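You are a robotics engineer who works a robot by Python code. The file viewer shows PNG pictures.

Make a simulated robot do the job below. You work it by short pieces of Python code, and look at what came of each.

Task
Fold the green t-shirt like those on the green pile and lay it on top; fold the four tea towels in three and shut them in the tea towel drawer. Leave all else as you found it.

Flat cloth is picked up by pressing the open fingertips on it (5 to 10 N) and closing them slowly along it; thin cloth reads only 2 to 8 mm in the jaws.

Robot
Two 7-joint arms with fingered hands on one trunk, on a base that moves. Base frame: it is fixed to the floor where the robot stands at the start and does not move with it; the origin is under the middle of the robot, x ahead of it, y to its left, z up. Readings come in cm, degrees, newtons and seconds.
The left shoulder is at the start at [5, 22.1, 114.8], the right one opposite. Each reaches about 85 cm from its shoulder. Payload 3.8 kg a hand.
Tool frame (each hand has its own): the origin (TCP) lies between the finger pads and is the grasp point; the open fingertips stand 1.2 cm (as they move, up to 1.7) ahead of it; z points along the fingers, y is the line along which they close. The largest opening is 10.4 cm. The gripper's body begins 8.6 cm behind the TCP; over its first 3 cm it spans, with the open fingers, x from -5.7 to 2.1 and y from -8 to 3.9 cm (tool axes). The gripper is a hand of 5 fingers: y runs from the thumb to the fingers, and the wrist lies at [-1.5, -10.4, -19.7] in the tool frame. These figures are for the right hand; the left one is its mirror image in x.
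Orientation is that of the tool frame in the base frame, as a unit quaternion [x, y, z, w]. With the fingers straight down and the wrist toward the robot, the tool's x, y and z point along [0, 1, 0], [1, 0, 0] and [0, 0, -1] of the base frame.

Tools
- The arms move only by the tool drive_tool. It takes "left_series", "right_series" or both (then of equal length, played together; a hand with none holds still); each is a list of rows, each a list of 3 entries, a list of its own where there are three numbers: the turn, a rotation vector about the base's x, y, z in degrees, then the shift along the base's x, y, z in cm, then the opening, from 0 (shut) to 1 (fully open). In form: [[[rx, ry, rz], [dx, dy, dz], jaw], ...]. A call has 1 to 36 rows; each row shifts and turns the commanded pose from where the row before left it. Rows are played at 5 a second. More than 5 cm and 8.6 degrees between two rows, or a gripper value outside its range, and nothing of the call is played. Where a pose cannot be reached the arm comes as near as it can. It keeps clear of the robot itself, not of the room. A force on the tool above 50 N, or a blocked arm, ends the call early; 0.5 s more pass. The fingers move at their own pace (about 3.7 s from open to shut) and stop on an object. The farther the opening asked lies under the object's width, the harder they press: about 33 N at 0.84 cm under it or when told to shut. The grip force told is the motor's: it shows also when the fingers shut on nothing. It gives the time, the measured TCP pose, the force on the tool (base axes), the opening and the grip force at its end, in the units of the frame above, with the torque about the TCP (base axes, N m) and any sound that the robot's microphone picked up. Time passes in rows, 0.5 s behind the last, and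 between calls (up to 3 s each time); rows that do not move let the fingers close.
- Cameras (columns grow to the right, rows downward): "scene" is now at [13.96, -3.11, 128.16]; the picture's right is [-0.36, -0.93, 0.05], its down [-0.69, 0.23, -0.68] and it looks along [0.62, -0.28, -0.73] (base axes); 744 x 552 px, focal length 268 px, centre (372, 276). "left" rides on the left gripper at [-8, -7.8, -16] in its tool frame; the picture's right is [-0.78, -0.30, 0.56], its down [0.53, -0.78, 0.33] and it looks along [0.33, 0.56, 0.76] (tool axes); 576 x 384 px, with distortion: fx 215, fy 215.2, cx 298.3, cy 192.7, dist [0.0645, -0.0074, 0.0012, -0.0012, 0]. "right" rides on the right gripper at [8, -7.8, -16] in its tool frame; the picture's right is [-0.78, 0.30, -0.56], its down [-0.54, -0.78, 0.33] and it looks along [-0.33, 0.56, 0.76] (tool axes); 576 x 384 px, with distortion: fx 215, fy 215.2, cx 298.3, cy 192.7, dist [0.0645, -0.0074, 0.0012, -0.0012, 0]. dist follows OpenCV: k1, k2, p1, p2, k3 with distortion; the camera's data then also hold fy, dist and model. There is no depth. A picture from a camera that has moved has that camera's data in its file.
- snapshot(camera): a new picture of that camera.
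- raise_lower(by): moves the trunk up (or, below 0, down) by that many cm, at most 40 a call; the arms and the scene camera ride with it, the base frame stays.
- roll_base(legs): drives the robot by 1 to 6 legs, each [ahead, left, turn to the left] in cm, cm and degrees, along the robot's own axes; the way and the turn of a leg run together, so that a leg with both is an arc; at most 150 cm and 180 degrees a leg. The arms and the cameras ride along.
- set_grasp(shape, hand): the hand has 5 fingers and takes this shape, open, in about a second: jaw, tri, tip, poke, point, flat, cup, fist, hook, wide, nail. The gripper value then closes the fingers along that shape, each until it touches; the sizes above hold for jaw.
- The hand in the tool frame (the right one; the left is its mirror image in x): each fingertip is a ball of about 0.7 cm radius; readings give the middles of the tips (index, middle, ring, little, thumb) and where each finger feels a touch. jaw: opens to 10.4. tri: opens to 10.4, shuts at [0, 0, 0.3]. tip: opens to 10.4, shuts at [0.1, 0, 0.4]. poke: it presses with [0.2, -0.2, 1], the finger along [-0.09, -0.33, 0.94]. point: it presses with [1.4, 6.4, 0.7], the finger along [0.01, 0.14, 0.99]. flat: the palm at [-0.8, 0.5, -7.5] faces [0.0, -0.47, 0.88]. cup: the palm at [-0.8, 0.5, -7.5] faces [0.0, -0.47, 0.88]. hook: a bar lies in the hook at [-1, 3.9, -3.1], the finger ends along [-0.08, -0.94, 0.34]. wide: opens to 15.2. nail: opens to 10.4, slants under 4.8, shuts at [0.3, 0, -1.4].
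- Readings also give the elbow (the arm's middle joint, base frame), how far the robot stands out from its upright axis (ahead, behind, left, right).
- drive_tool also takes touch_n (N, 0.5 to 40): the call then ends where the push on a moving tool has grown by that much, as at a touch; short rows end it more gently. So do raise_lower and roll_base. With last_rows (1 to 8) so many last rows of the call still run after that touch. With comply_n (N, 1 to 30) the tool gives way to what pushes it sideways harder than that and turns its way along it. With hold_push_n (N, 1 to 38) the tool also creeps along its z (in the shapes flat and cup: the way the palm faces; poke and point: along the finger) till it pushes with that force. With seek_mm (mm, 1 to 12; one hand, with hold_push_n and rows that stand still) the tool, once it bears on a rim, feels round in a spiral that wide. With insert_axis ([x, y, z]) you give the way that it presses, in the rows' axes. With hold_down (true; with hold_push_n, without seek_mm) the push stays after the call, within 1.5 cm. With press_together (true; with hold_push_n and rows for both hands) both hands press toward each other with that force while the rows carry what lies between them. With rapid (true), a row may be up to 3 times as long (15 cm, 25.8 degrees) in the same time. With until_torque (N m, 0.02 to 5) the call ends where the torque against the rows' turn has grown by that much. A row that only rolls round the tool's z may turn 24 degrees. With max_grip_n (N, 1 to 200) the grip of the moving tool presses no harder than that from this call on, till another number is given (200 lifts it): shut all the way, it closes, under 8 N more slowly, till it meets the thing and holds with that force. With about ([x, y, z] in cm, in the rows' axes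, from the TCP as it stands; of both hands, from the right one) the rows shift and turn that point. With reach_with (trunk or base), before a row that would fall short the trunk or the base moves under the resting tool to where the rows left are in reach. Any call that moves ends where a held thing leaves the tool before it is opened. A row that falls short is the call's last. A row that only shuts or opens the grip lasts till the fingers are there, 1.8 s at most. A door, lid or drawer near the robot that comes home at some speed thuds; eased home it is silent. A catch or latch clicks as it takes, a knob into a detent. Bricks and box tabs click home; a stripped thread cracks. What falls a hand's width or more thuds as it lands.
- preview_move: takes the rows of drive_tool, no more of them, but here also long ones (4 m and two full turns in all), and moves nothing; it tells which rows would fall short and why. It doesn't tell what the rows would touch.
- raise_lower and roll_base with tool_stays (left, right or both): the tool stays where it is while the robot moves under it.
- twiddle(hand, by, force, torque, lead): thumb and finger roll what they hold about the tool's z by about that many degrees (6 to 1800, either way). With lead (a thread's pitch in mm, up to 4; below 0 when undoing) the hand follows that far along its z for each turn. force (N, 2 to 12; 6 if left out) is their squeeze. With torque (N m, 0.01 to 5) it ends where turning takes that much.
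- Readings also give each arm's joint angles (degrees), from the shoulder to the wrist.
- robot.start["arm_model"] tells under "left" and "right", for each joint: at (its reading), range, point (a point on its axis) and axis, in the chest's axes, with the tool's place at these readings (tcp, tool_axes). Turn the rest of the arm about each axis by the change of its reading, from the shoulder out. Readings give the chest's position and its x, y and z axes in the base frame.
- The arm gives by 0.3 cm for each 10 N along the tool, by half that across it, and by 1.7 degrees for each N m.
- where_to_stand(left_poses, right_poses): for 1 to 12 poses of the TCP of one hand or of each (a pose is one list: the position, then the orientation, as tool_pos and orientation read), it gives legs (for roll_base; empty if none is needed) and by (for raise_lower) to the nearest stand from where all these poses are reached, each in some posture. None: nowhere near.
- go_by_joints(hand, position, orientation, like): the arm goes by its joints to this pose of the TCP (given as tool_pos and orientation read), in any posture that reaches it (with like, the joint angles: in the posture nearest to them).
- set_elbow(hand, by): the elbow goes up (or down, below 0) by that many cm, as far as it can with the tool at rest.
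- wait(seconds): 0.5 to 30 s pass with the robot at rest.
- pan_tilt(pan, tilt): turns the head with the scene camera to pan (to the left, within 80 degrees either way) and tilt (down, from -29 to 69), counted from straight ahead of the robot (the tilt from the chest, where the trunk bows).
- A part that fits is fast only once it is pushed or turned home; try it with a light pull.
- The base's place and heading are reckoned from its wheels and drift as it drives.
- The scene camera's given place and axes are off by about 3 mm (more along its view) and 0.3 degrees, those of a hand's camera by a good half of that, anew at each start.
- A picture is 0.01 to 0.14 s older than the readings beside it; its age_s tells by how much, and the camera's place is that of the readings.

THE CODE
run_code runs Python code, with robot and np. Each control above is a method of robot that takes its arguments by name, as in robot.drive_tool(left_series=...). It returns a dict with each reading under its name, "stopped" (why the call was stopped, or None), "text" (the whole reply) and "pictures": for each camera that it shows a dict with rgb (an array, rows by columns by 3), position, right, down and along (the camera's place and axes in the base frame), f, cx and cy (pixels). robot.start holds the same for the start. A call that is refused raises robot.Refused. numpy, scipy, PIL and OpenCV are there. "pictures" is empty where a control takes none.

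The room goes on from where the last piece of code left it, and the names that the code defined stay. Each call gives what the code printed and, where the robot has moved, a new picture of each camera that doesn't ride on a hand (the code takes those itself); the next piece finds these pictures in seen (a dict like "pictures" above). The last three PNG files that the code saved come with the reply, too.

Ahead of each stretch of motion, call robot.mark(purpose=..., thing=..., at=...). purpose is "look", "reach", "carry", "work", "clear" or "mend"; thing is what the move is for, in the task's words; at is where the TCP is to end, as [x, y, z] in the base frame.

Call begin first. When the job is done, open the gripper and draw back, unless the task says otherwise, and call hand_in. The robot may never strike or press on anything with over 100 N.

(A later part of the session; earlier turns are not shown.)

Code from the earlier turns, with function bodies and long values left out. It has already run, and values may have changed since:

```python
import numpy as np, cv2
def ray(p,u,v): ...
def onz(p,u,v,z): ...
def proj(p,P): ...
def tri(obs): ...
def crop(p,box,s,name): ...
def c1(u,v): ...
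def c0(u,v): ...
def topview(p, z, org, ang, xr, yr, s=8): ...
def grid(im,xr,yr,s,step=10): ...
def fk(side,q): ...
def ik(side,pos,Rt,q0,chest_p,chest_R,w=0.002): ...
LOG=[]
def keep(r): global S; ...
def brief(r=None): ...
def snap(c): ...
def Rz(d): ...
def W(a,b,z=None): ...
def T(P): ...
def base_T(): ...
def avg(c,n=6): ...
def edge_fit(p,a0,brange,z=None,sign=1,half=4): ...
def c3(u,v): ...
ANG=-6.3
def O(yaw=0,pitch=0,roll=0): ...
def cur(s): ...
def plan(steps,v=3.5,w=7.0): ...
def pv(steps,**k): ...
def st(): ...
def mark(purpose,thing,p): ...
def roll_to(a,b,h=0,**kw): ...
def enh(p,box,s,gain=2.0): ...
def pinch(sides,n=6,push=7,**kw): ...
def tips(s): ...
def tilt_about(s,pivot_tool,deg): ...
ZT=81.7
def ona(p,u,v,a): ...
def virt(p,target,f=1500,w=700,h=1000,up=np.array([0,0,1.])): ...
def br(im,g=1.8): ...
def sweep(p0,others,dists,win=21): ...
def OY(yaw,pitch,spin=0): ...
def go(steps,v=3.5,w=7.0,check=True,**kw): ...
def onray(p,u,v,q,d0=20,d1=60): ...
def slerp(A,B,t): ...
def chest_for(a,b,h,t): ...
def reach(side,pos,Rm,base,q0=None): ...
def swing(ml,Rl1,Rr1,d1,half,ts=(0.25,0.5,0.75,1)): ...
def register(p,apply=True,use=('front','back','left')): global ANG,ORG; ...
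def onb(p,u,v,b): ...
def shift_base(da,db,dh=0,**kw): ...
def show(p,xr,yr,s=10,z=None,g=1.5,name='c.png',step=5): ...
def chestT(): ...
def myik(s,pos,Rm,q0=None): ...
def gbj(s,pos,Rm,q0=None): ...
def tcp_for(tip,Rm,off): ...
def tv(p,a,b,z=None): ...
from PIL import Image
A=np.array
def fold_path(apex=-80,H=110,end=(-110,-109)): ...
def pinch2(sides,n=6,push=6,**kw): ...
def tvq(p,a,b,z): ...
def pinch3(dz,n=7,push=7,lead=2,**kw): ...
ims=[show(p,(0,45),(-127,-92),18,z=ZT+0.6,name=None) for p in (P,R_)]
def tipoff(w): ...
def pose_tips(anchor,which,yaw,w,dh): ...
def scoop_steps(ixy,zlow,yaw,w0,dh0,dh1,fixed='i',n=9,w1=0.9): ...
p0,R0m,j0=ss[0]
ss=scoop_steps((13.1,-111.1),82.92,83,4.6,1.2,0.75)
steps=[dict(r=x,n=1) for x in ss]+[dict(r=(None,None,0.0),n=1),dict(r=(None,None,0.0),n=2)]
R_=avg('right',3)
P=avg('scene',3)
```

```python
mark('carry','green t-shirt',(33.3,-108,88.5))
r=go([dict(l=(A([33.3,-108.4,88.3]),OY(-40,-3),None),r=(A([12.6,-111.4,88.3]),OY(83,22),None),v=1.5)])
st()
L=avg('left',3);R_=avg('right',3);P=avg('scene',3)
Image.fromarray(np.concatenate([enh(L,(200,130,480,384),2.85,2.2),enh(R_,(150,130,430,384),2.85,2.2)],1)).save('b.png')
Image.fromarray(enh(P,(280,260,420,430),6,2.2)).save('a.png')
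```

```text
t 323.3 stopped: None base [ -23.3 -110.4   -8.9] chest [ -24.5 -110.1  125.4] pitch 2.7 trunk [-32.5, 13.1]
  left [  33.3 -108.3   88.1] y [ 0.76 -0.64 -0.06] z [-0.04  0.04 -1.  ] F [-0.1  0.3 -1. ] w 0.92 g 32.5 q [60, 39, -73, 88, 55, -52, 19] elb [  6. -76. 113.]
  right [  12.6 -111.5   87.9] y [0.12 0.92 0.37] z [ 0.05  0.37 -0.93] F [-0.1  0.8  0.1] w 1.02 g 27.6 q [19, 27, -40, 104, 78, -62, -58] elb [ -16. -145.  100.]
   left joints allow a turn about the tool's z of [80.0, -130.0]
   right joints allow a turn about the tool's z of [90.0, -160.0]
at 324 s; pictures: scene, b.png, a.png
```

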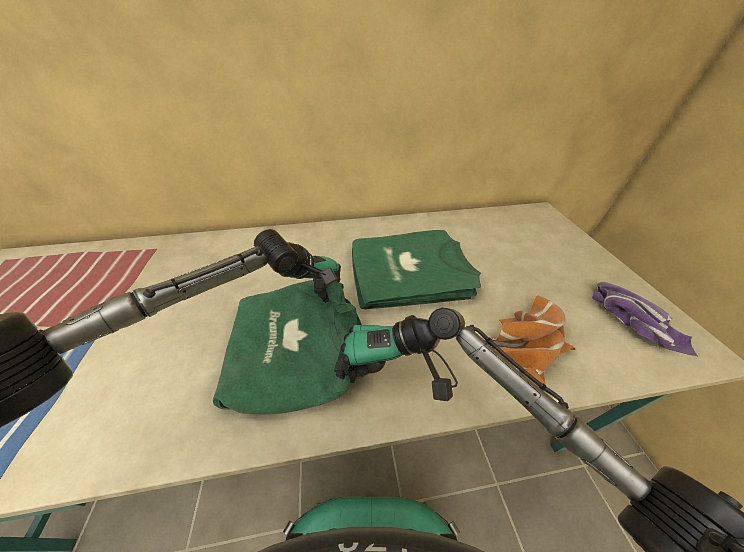

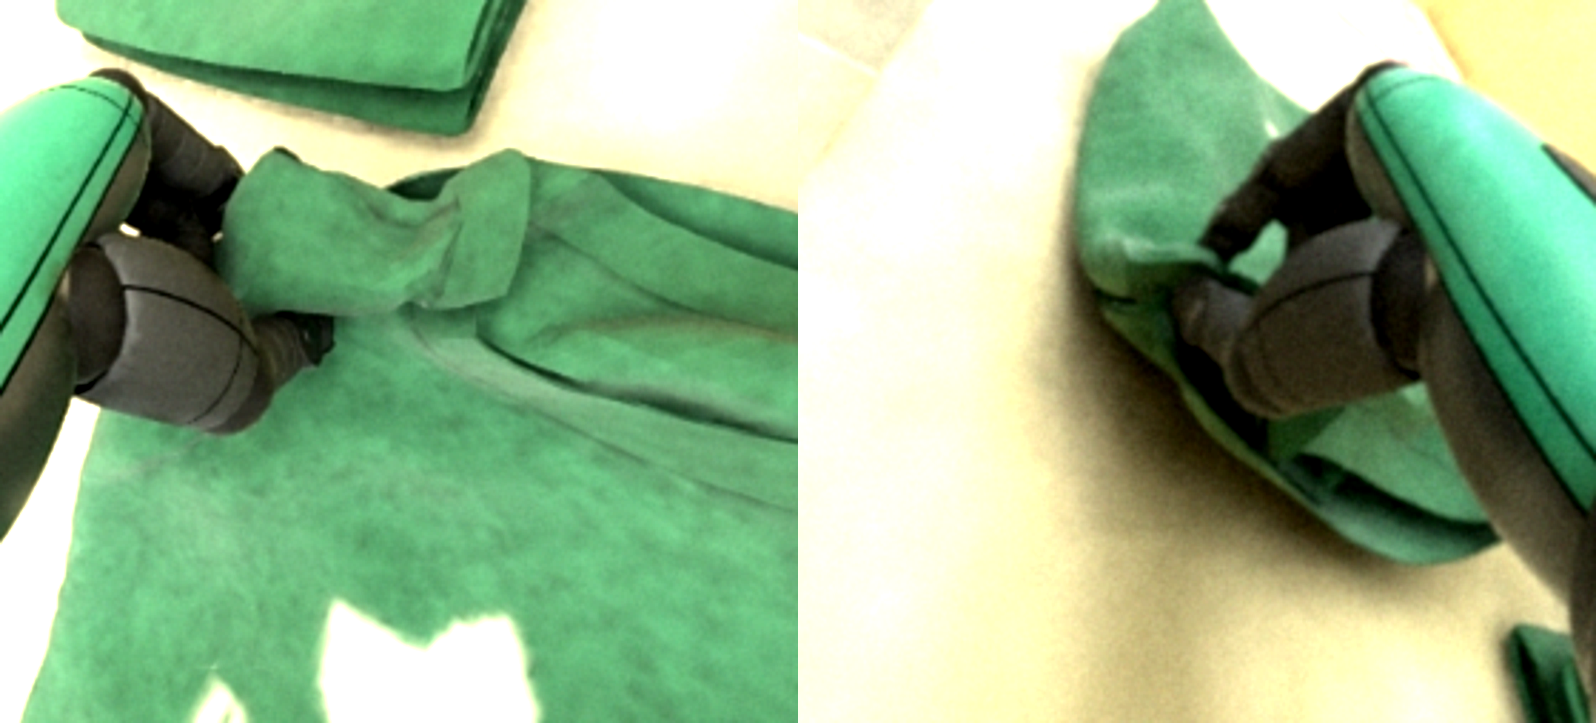

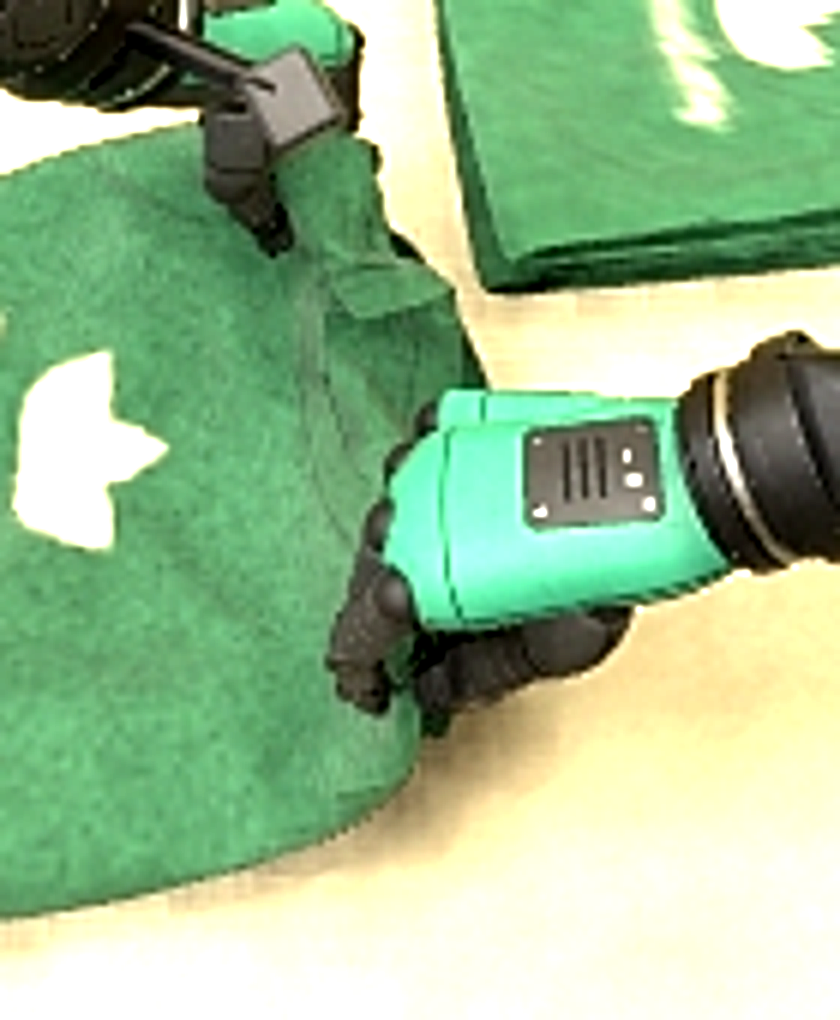

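```python
mark('carry','green t-shirt',(37,-98,116))
steps=[dict(l=(A([34,-105,97]),OY(-42,3),None),r=(A([12.8,-107.3,98]),OY(78,20),None),v=2.5),
       dict(l=(A([35,-100,107]),OY(-42,12),None),r=(A([13.6,-101,109.3]),OY(70,18),None),v=2.5),
       dict(l=(A([38,-99,116]),OY(-40,20),None),r=(A([16.6,-99,118.5]),OY(64,18),None),v=2.5)]
r=go(steps); st()
L=avg('left',3);R_=avg('right',3);P=avg('scene',3)
Image.fromarray(np.concatenate([enh(L,(0,0,576,384),1.4,2.0),enh(R_,(0,0,576,384),1.4,2.0)],1)).save('b.png')
Image.fromarray(enh(P,(120,100,520,450),3,2.0)).save('a.png')
```

```text
t 327.6 stopped: None base [ -23.3 -110.4   -8.9] chest [ -24.5 -110.1  125.5] pitch 2.7 trunk [-32.5, 13.1]
  left [ 38.1 -99.  115.9] y [ 0.72 -0.6   0.35] z [ 0.26 -0.22 -0.94] F [-0.5  0.1 -1.1] w 0.87 g 33.2 q [72, 62, -55, 102, 78, -51, 6] elb [  2. -67. 121.]
  right [ 16.5 -99.  118.6] y [0.41 0.86 0.31] z [ 0.13  0.28 -0.95] F [ 0.4  0.6 -0.8] w 0.62 g 27.8 q [71, 12, -56, 110, 65, -70, 13] elb [   3. -141.  116.]
   left joints allow a turn about the tool's z of [150.0, -170.0]
   right joints allow a turn about the tool's z of [160.0, -170.0]
at 328 s; pictures: scene, b.png, a.png
```

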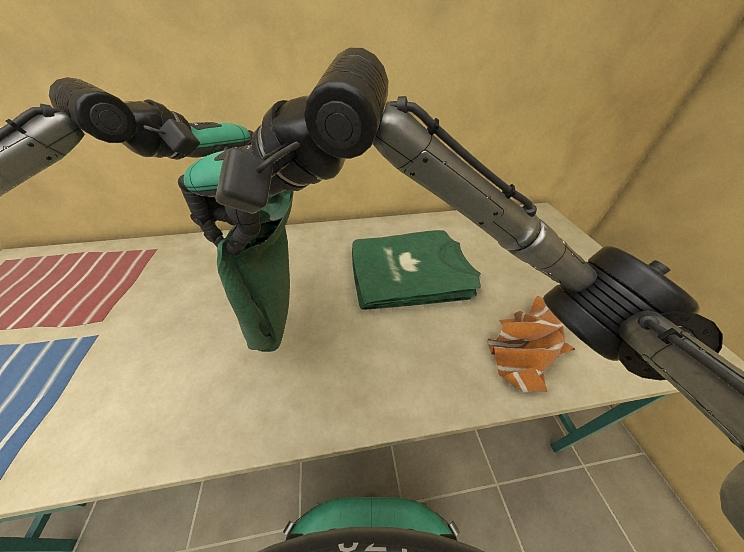

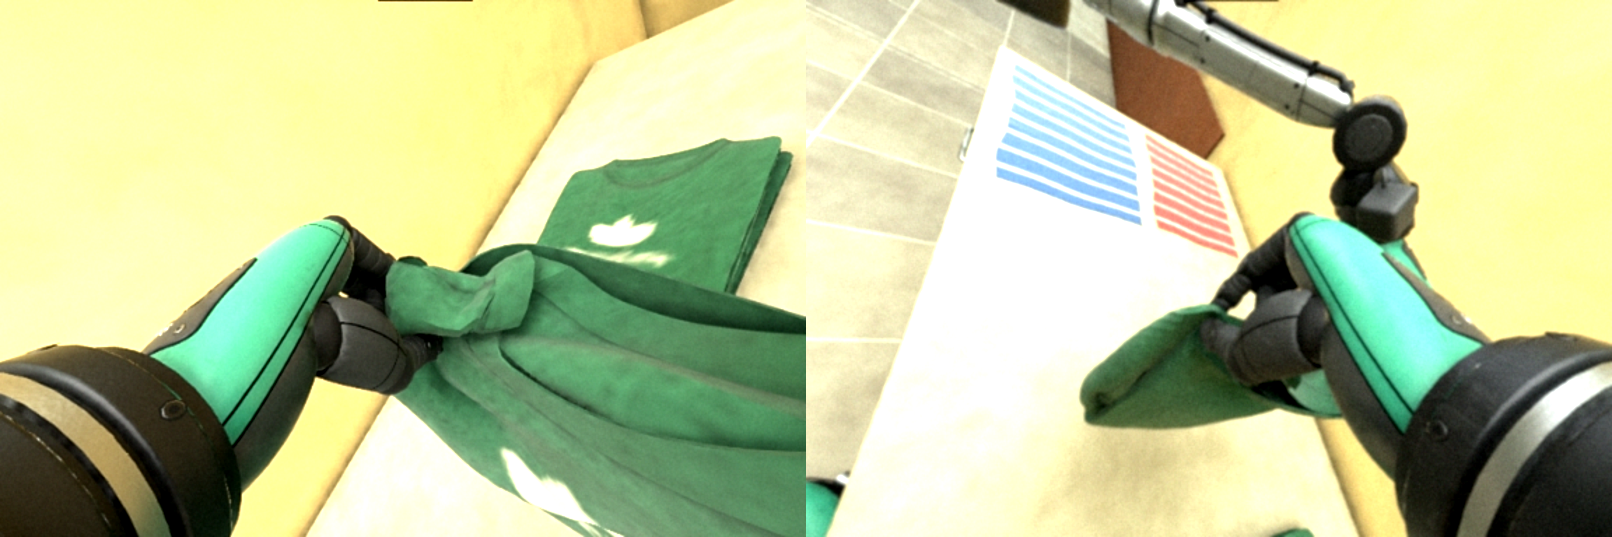

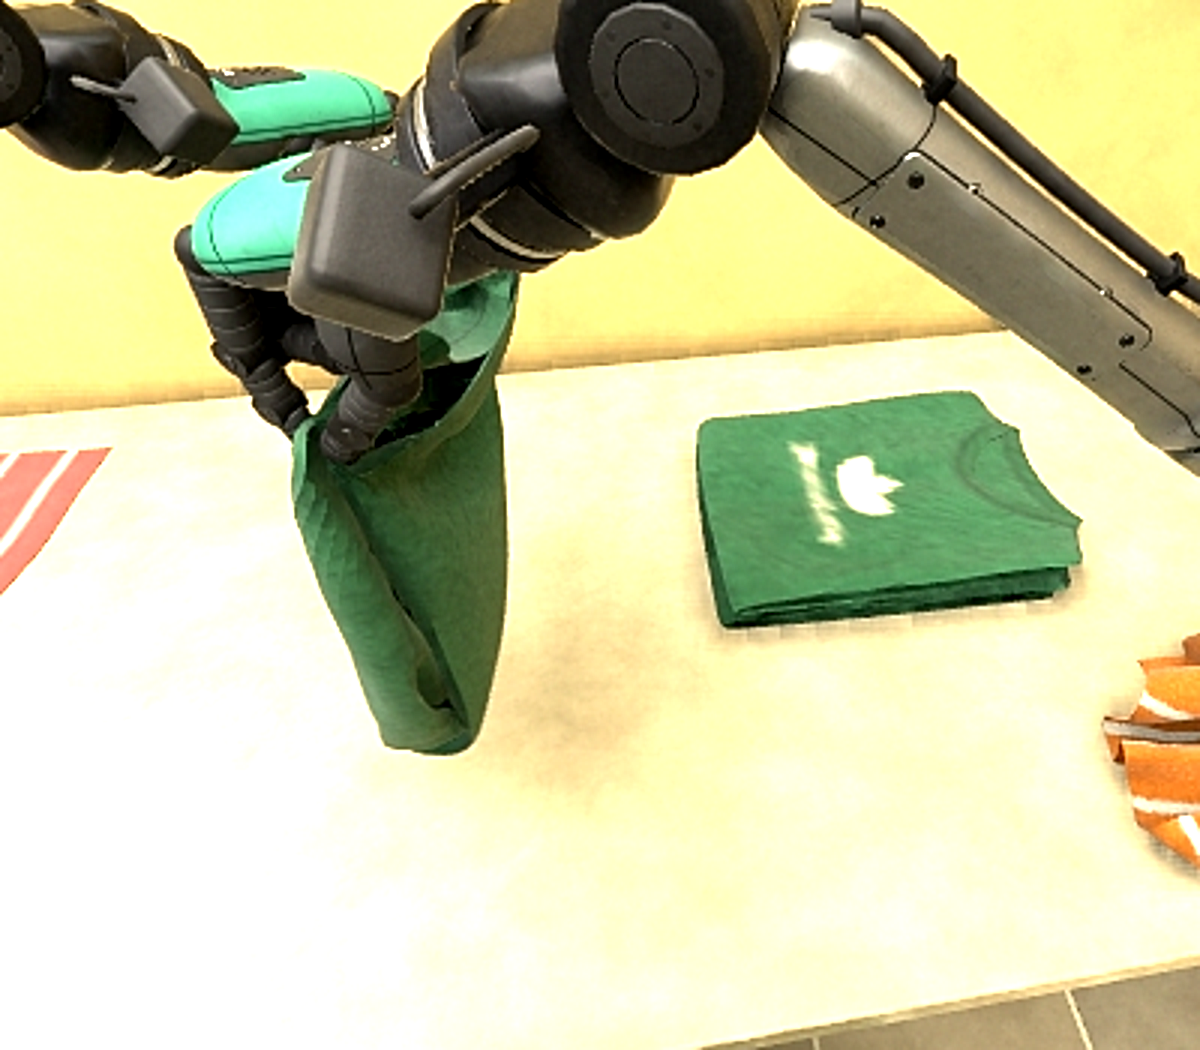

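```python
X,e=tri([(P,120+440/3,100+752/3),(R_,(1086-806)/1.4,412/1.4)]); print('bottom near',T(X).round(1),np.round(e,2))
show(P,(20,65),(-160,-105),16,z=86.2,name='c.png')
def rel_pose(pos,Rm,bfrom,bto):
    "pose that rides with the base: given at base bfrom, return it at base bto"
    d=Rz(-bfrom[2])@(A(pos)-[bfrom[0],bfrom[1],0])
    return Rz(bto[2])@d+[bto[0],bto[1],0], Rz(bto[2]-bfrom[2])@Rm
B1=(-22,-133,-14)
for t,pl,pr,Rl,Rr in [(10,(53.6,-117.5,120),(32.4,-117.5,122.5),OY(-36,30),OY(58,15)),(3,(53.6,-117.5,113),(32.4,-117.5,115.5),OY(-36,30),OY(58,15)),(3,(53.6,-131,103),(32.4,-132,104),OY(-36,22),OY(65,20)),(3,(53.6,-141.2,89.5),(32.4,-143.5,89.5),OY(-38,12),OY(75,25))]:
    print('  L',reach('left',A(pl),Rl,B1+(t,)),'  R',reach('right',A(pr),Rr,B1+(t,)))
hl=rel_pose((53.6,-117.5,120),OY(-36,30),B1,base_T()); hr=rel_pose((32.4,-117.5,122.5),OY(58,15),B1,base_T())
print(hl[0],hr[0]); t=pv([dict(l=hl+(None,),r=hr+(None,))])
```

```text
bottom near [ 19.6 -95.   88.1] [0.41 0.41]
  L ([62, 39, -18, 69, 66, -60, -22], np.float64(0.0), [11.0, -100.0, 116.0], [39.0, -105.0, 132.0])   R ([82, -21, -41, 55, 57, -72, -12], np.float64(0.0), [4.0, -150.0, 123.0], [26.0, -131.0, 139.0])
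  L ([63, 42, -16, 75, 66, -61, -18], np.float64(0.0), [12.0, -99.0, 108.0], [39.0, -105.0, 125.0])   R ([84, -21, -41, 61, 55, -75, -9], np.float64(0.0), [5.0, -150.0, 114.0], [26.0, -131.0, 132.0])
  L ([64, 29, -31, 72, 51, -55, -5], np.float64(0.0), [13.0, -106.0, 106.0], [41.0, -120.0, 117.0])   R ([63, 4, -40, 82, 69, -72, -28], np.float64(0.0), [1.0, -162.0, 104.0], [27.0, -148.0, 119.0])
  L ([68, 9, -36, 42, 43, -47, -11], np.float64(0.0), [14.0, -116.0, 106.0], [43.0, -131.0, 107.0])   R ([49, 8, -26, 67, 81, -78, -68], np.float64(0.0), [-3.0, -164.0, 98.0], [29.0, -161.0, 103.0])
[ 50.68074781 -88.27810412 120.        ] [ 29.56306543 -90.14451541 122.5       ]
5 rows: every row is in reach
left fingertips at the last pose, as now bent (base frame): [[108.1, -104.3, 120.3], [105.3, -101.0, 125.0], [105.8, -99.3, 125.4], [106.4, -98.2, 125.8], [106.7, -103.1, 119.3]]
right fingertips at the last pose, as now bent (base frame): [[86.6, -102.4, 122.5], [85.9, -105.2, 128.2], [87.1, -106.5, 128.8], [88.0, -107.2, 129.2], [85.9, -103.7, 122.3]]
at 329 s; pictures: scene, c.png
```

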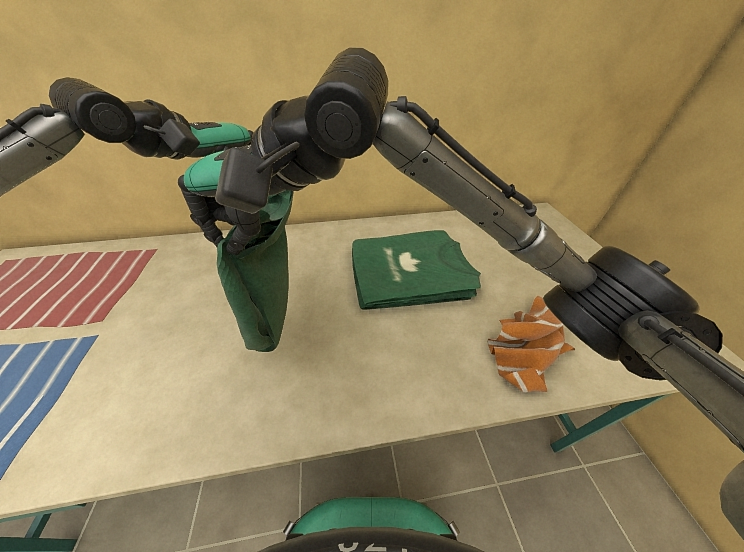

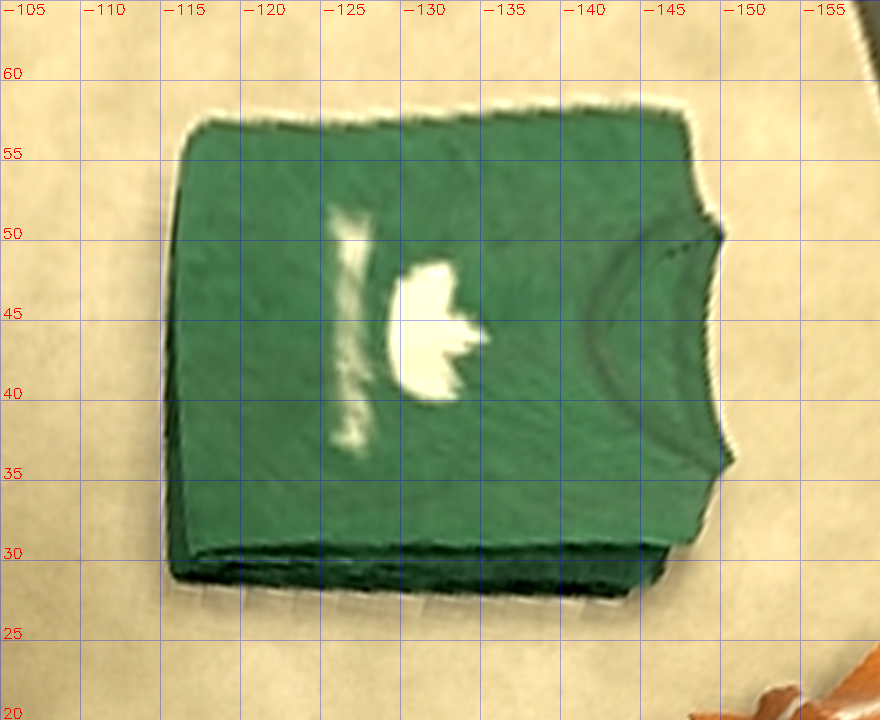

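```python
Ppile=P
mark('carry','green t-shirt',(53.8,-117,120))
hl=rel_pose((53.8,-116.5,120),OY(-36,30),B1,base_T()); hr=rel_pose((32.6,-116.5,122.3),OY(58,15),B1,base_T())
r=go([dict(l=hl+(None,),r=hr+(None,),v=2.5)])
r=roll_to(*B1); print(r['stopped'])
P=avg('scene',3)
register(P,use=('front','back','right')); st()
L=avg('left',3);R_=avg('right',3)
Image.fromarray(np.concatenate([enh(L,(0,0,576,384),1.4,2.0),enh(R_,(0,0,576,384),1.4,2.0)],1)).save('b.png')
Image.fromarray(enh(P,(160,100,560,450),3,2.0)).save('a.png')
show(P,(20,65),(-160,-105),16,z=86.2,name='c.png')
```

```text
None
reg [-0.44 -0.27] deg 0.34 {'r': (9, -0.01), 'b': (44, 0.1), 'f': (30, -0.27)}
t 333.2 stopped: None base [ -22.  -132.9  -14.2] chest [ -23.5 -132.7  125.5] pitch 2.7 trunk [-32.6, 13.0]
  left [  53.6 -116.9  120. ] y [ 0.7  -0.52  0.5 ] z [ 0.4  -0.29 -0.87] F [-0.2 -0.3 -1.4] w 0.83 g 33.1 q [76, 55, -51, 70, 89, -45, -18] elb [  9. -95. 122.]
  right [  32.4 -116.8  122.3] y [0.52 0.82 0.26] z [ 0.14  0.22 -0.96] F [-0.2  0.6 -0.7] w 0.6 g 27.7 q [96, -13, -67, 55, 84, -58, -6] elb [   4. -153.  128.]
at 334 s; pictures: scene, b.png, a.png, c.png
```

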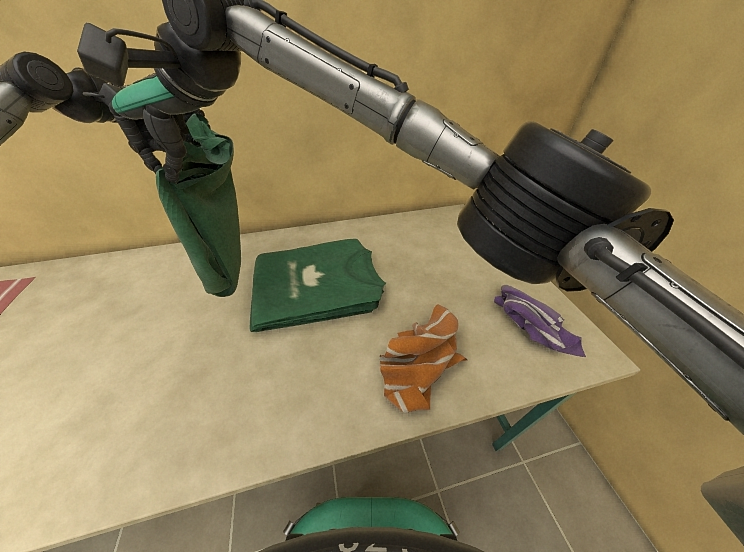

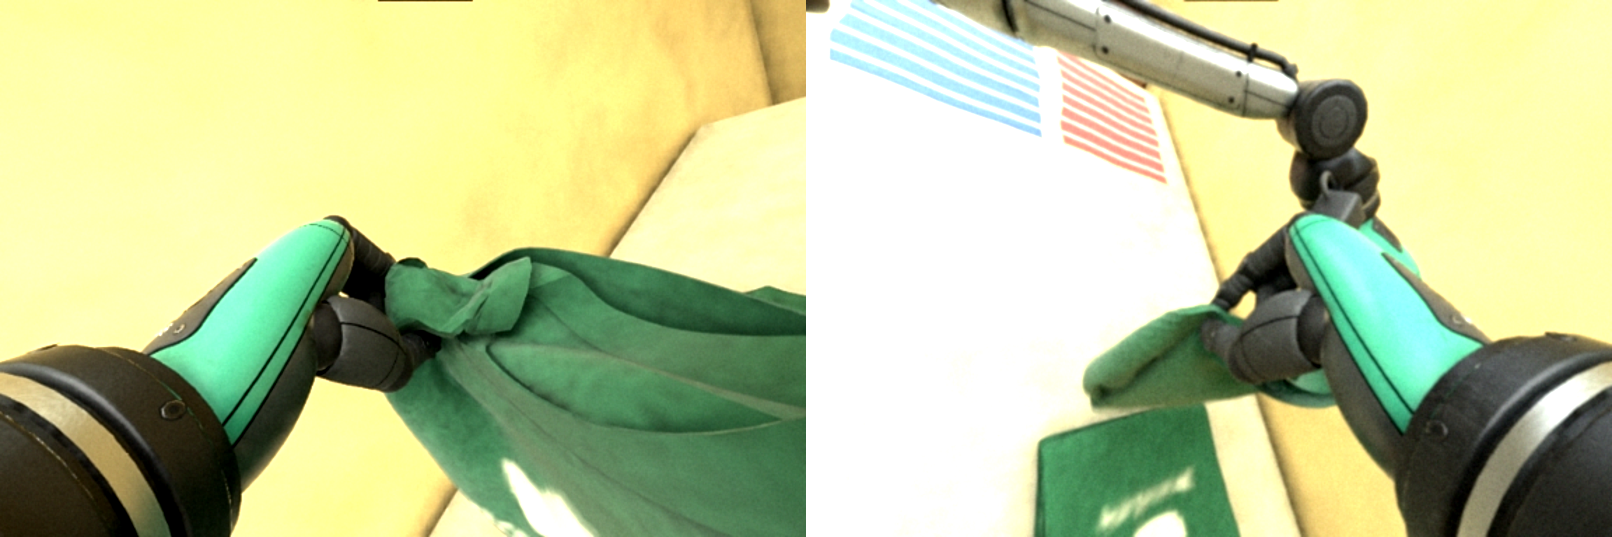

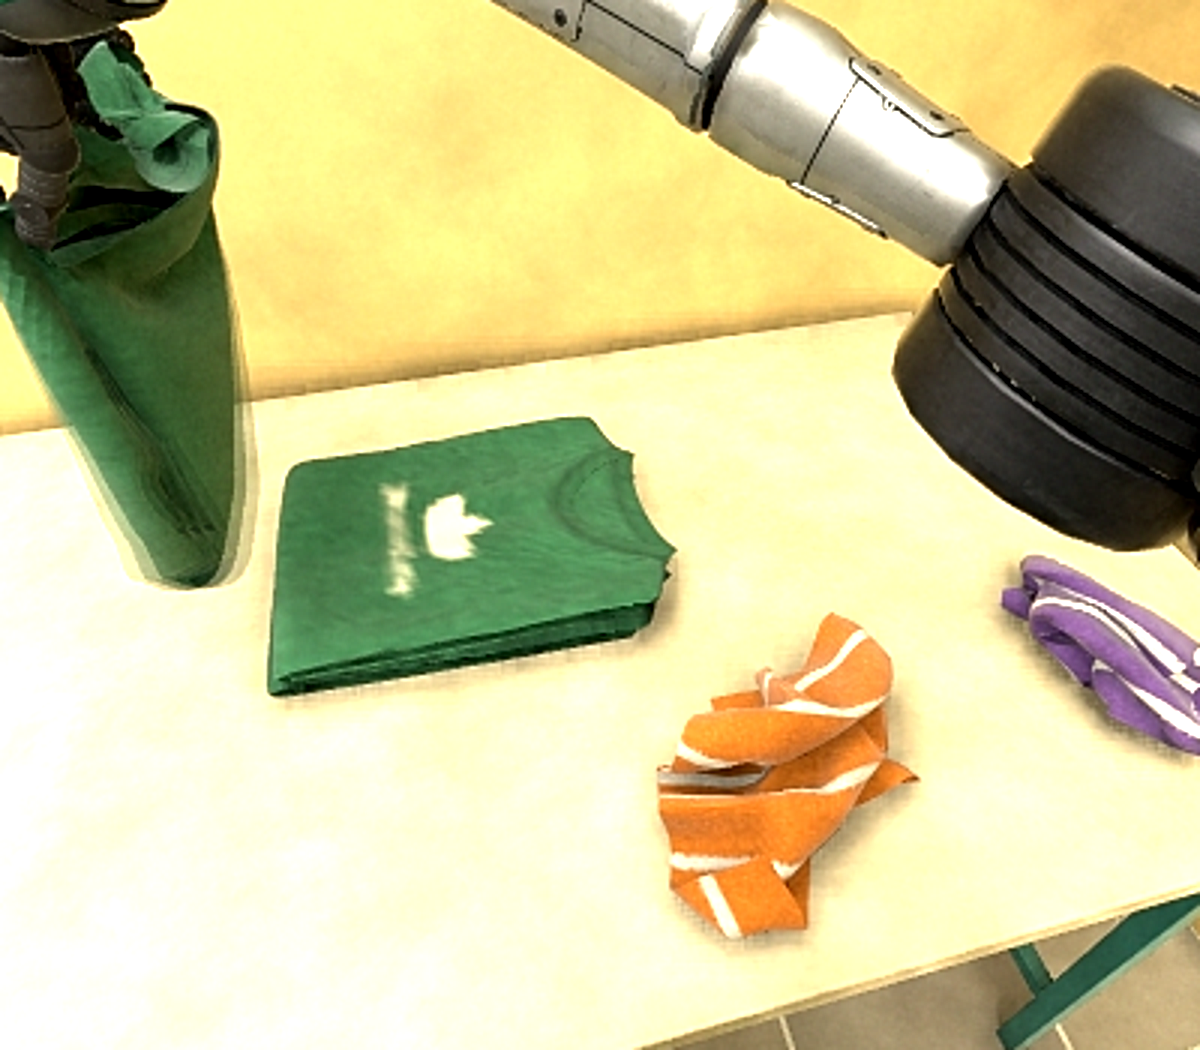

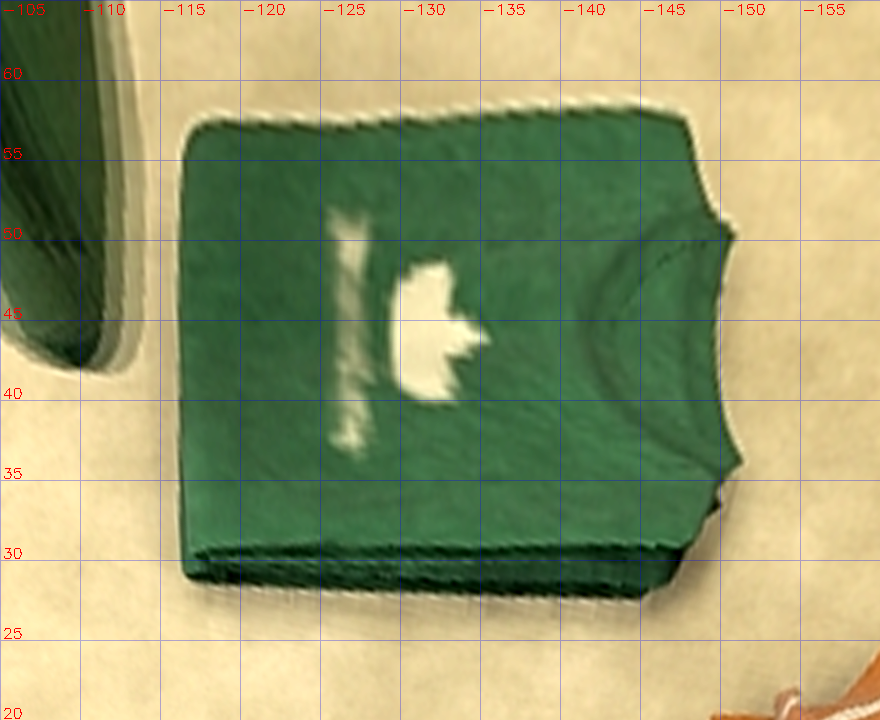

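```python
P=snap('scene');R_=snap('right');P2=snap('scene')
a=enh(P,(170,200,290,320),6.5,2.4); b=enh(R_,(180,200,330,350),5.2,2.2)
Image.fromarray(np.concatenate([a,b,enh(P2,(170,200,290,320),6.5,2.4)],1)).save('b.png')
```

```text
at 336 s; pictures: none, as the robot has not moved
```

View b.png

```text
The path b.png is not an absolute path, it should start with `/`. Maybe you meant /b.png?
```

```python
Image.fromarray(np.concatenate([a,b],1)).save('a.png')
import os; print(os.getcwd())
```

```text
/workdir/runs/start0
at 336 s; pictures: a.png
```

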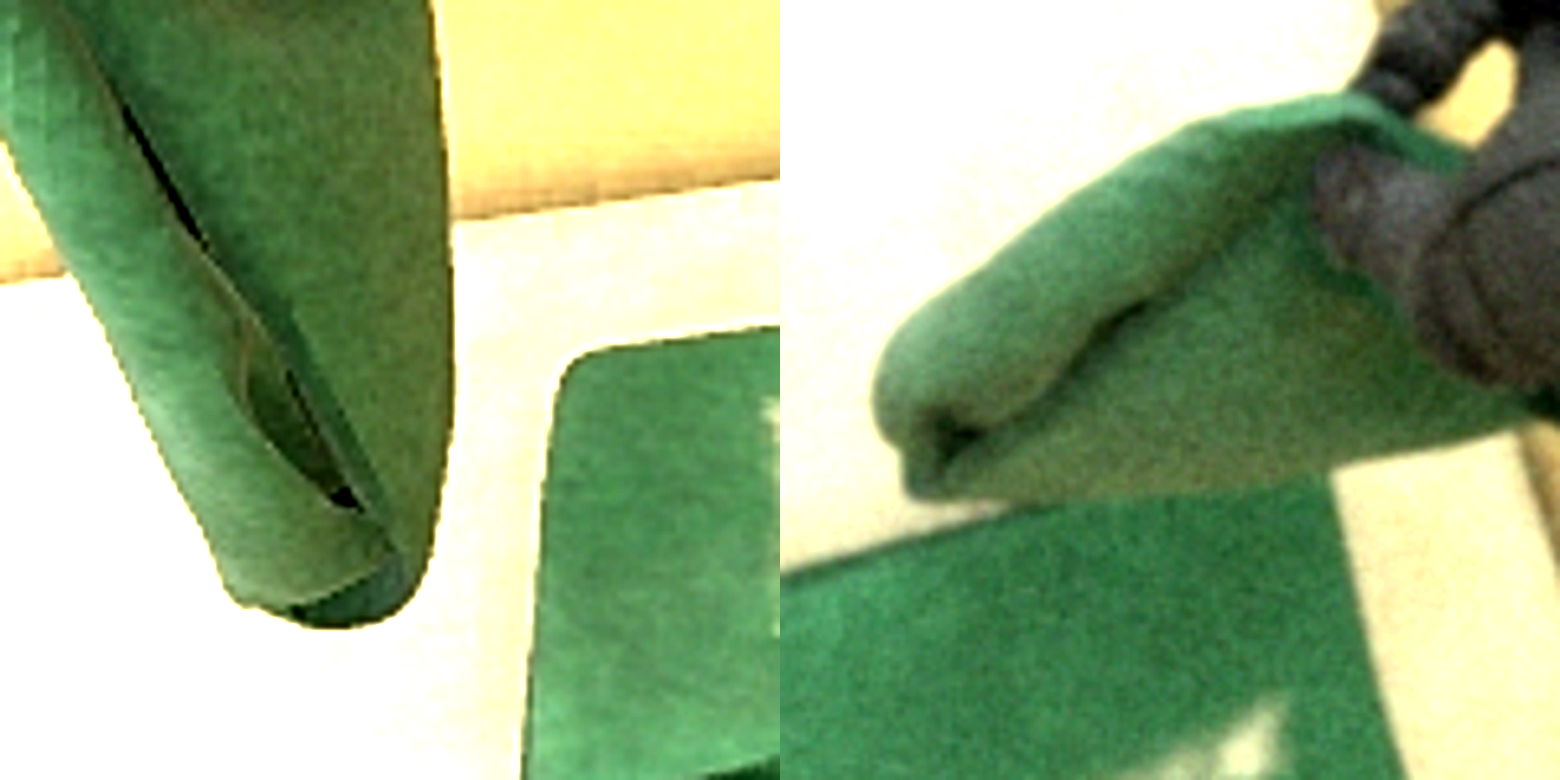

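```python
X,e=tri([(P,170+400/6.5,200+560/6.5),(R_,180+135/5.2,200+492/5.2)]); print('bottom right',T(X).round(1),np.round(e,2))
X,e=tri([(P,170+235/6.5,200+598/6.5),(R_,180+105/5.2,200+435/5.2)]); print('bottom left',T(X).round(1),np.round(e,2))
for a0 in (29,31,33):
    o,d=ray(P,170+340/6.5,200+628/6.5); o=T(o); d=Rz(-ANG)@d; print(a0,(o+d*(a0-o[0])/d[0]).round(1))
```

```text
bottom right [  34.4 -115.6   96.4] [0.11 0.11]
bottom left [  32.2 -113.    98.6] [1.45 1.45]
29 [  29.  -115.2   99. ]
31 [  31.  -114.3   97. ]
33 [  33.  -113.3   95. ]
at 336 s; pictures: none, as the robot has not moved
```

```python
mark('carry','green t-shirt',(53.8,-137,99))
keep(robot.raise_lower(by=-7))
steps=[dict(l=(A([53.8,-120,110.6]),OY(-36,29),None),r=(A([32.4,-120.3,112.6]),OY(59,15),None),v=1.6),
       dict(l=(A([53.8,-129,107]),OY(-36,25),None),r=(A([32.4,-130,108.5]),OY(64,18),None),v=2.0),
       dict(l=(A([53.8,-136.5,100]),OY(-37,20),None),r=(A([32.4,-138.3,101]),OY(70,22),None),v=2.0)]
r=go(steps); st()
L=avg('left',3);R_=avg('right',3);P=avg('scene',3)
Image.fromarray(np.concatenate([enh(L,(0,0,576,384),1.4,2.0),enh(R_,(0,0,576,384),1.4,2.0)],1)).save('b.png')
Image.fromarray(enh(P,(200,120,440,340),5,2.0)).save('a.png')
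show(P,(20,65),(-160,-105),16,z=87.2,name='c.png')
```

```text
t 341.3 stopped: None base [ -22.  -132.8  -14.2] chest [ -21.8 -132.8  118.4] pitch 6.1 trunk [-25.6, 20.0]
  left [  53.8 -136.6   99.9] y [ 0.75 -0.57  0.34] z [ 0.28 -0.21 -0.94] F [-0.5 -0.1 -1.4] w 0.81 g 32.7 q [66, 24, -38, 65, 48, -51, -2] elb [  14. -109.  106.]
  right [  32.4 -138.4  100.9] y [0.32 0.87 0.37] z [ 0.13  0.35 -0.93] F [ 0.5  0.8 -0.6] w 0.6 g 28.0 q [66, 19, -50, 80, 92, -64, -42] elb [  -1. -169.  106.]
   left joints allow a turn about the tool's z of [40.0, -100.0]
   right joints allow a turn about the tool's z of [200.0, -70.0]
at 342 s; pictures: scene, b.png, a.png, c.png
```

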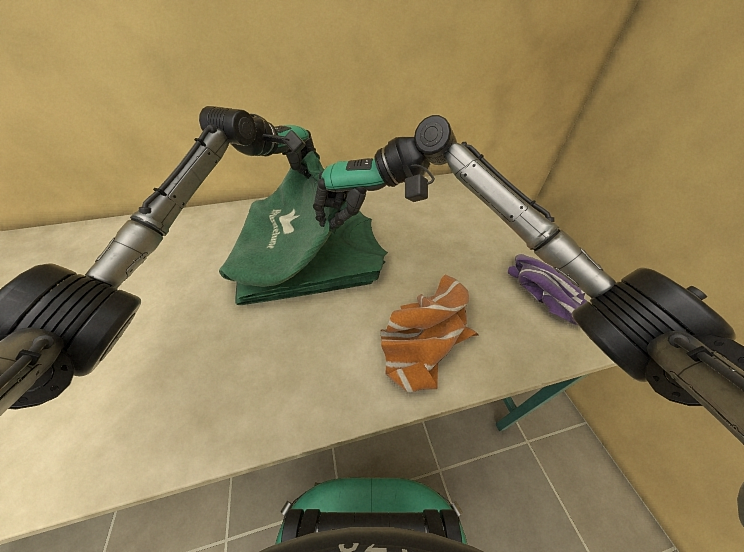

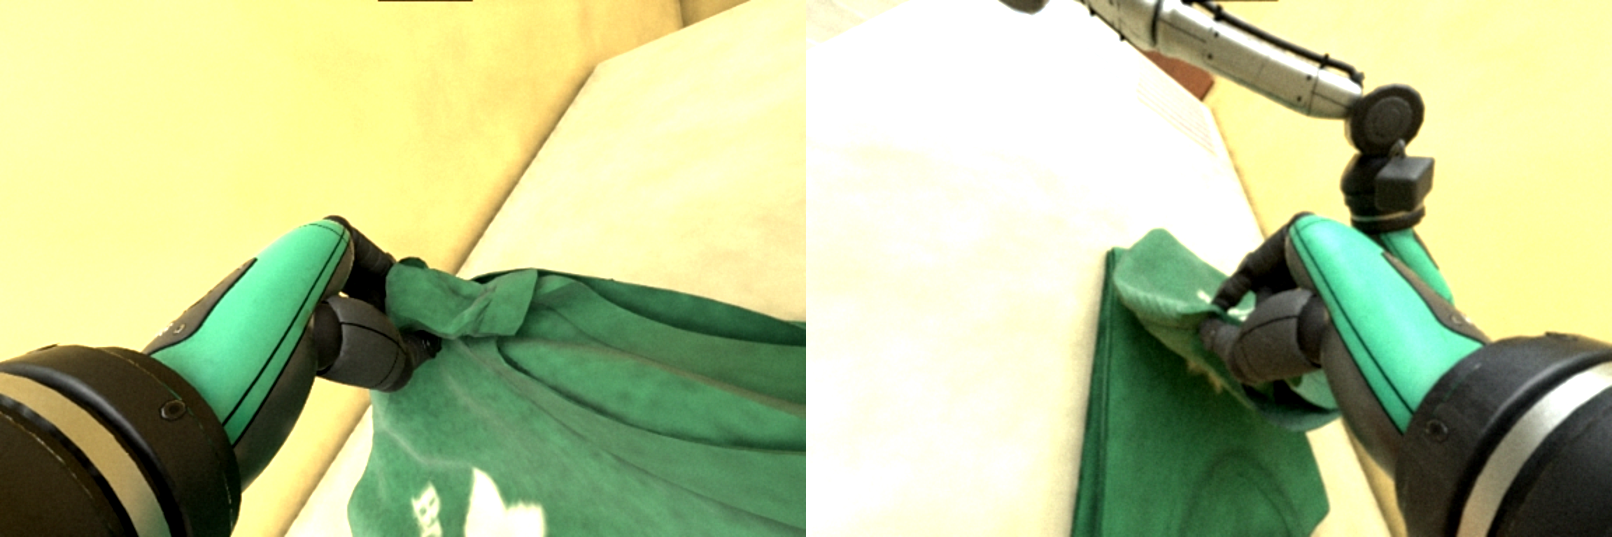

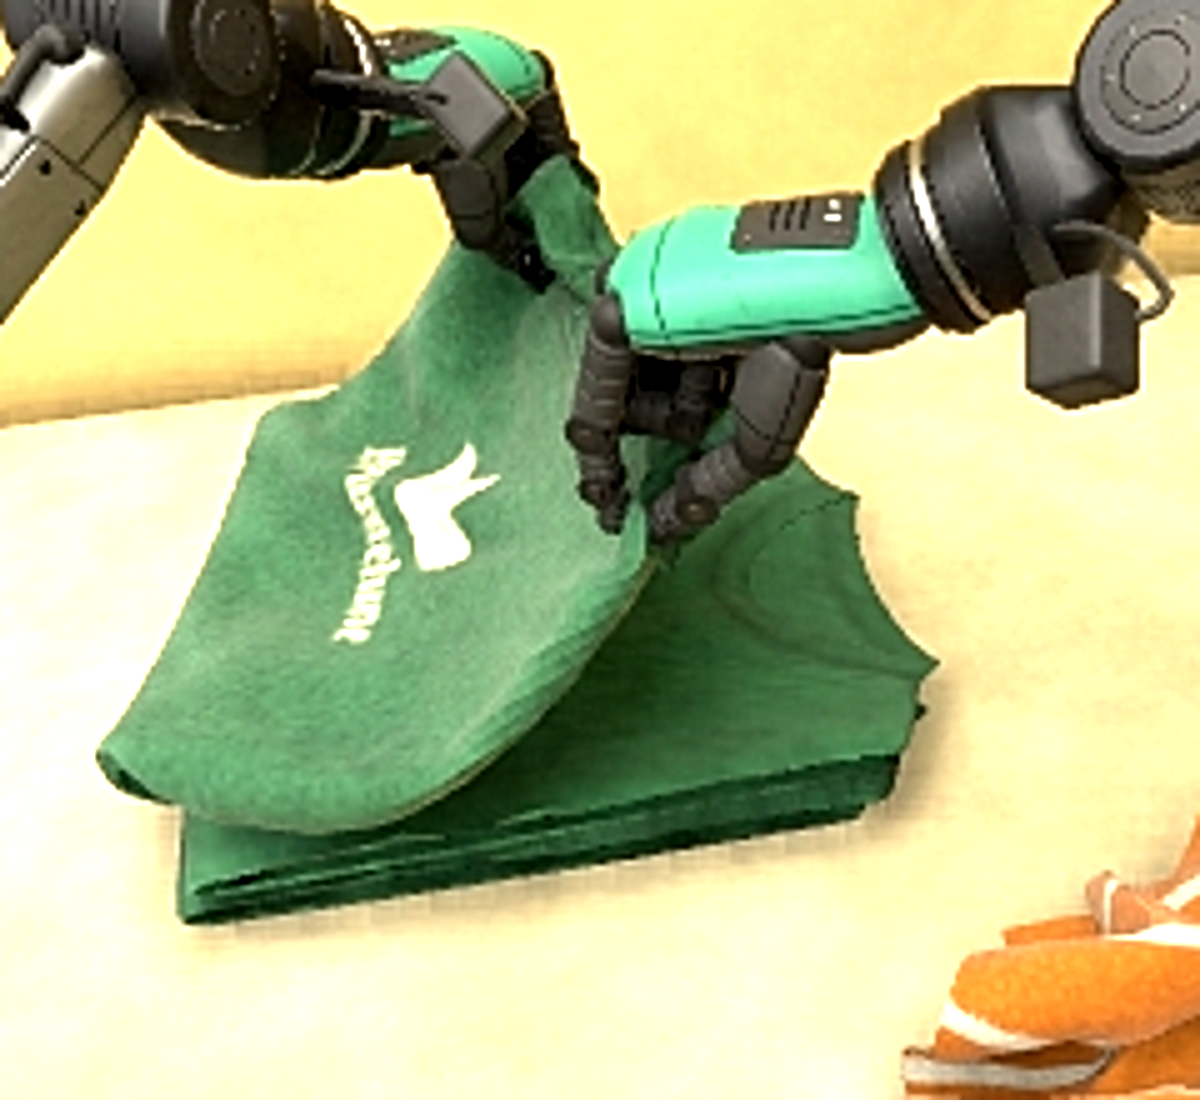

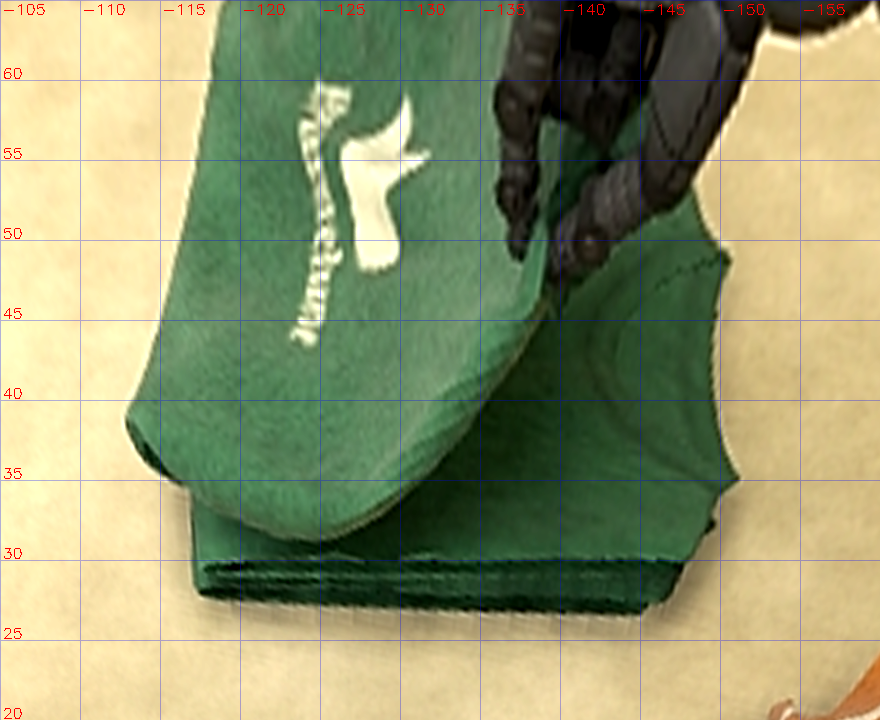

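```python
for z in (87.5,89,90.5):
    print(z,'far',T(onz(P,200+265/5,120+412/5,z)).round(1),'near top',T(onz(P,200+100/5,120+755/5,z)).round(1),'near bot',T(onz(P,200+130/5,120+795/5,z)).round(1))
X,e=tri([(P,200+100/5,120+755/5),(R_,(1160-806)/1.4,229/1.4)]); print(T(X).round(1),np.round(e,2))
Image.fromarray(enh(R_,(180,130,400,330),5,2.4)).save('b.png')
```

```text
87.5 far [  64.7 -119.2   87.5] near top [  38.2 -113.2   87.5] near bot [  35.4 -114.7   87.5]
89 far [  62.1 -119.7   89. ] near top [  36.6 -113.9   89. ] near bot [  33.9 -115.4   89. ]
90.5 far [  59.6 -120.3   90.5] near top [  35.  -114.7   90.5] near bot [  32.3 -116.2   90.5]
[  37.6 -113.5   88.3] [0.15 0.15]
at 342 s; pictures: b.png
```

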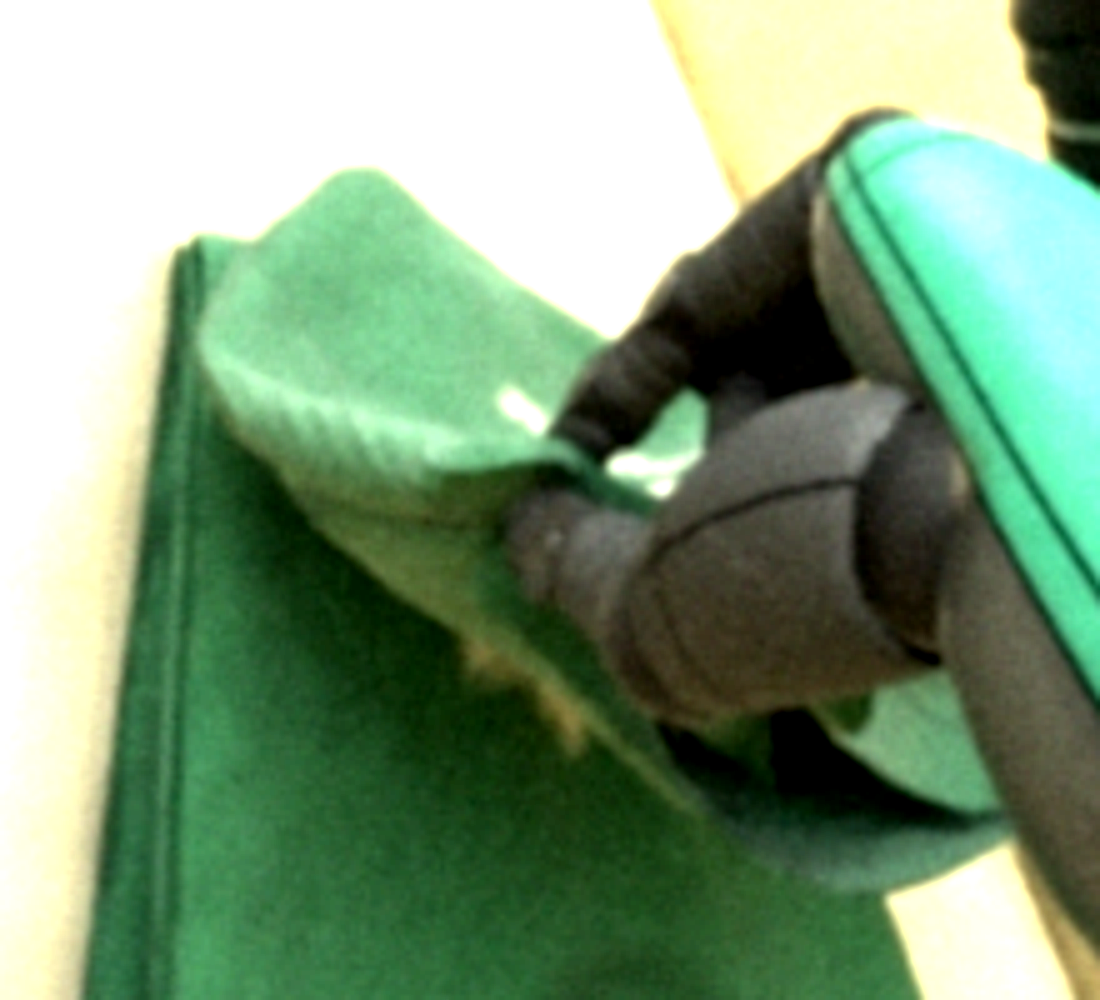

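```python
mark('mend','green t-shirt',(53.2,-120.5,111.5))
steps=[dict(l=(A([53.5,-129,106.5]),OY(-36,25),None),r=(A([32.4,-130.5,110]),OY(64,18),None),v=2.0),
       dict(l=(A([53.0,-120.5,111.5]),OY(-36,29),None),r=(A([32.2,-120.5,117.3]),OY(60,15),None),v=1.6)]
r=go(steps); st()
L=snap('left');R_=snap('right');P=snap('scene')
Image.fromarray(np.concatenate([enh(L,(0,0,576,384),1.4,2.0),enh(R_,(0,0,576,384),1.4,2.0)],1)).save('b.png')
Image.fromarray(enh(P,(140,100,400,340),4.5,2.0)).save('a.png')
```

```text
t 345.1 stopped: None base [ -21.8 -132.7  -14.3] chest [ -21.8 -132.8  118.4] pitch 6.1 trunk [-25.6, 20.0]
  left [  53.  -120.5  111.5] y [ 0.71 -0.51  0.48] z [ 0.39 -0.28 -0.88] F [-0.2 -0.4 -1. ] w 0.8 g 33.0 q [63, 44, -25, 79, 66, -56, -11] elb [ 11. -98. 108.]
  right [  32.2 -120.5  117.3] y [0.48 0.84 0.26] z [ 0.13  0.23 -0.96] F [ 0.4  0.8 -1.3] w 0.6 g 27.5 q [100, -5, -66, 64, 89, -61, -7] elb [   6. -157.  121.]
   left joints allow a turn about the tool's z of [60.0, -40.0]
   right joints allow a turn about the tool's z of [90.0, -30.0]
at 345 s; pictures: scene, b.png, a.png
```

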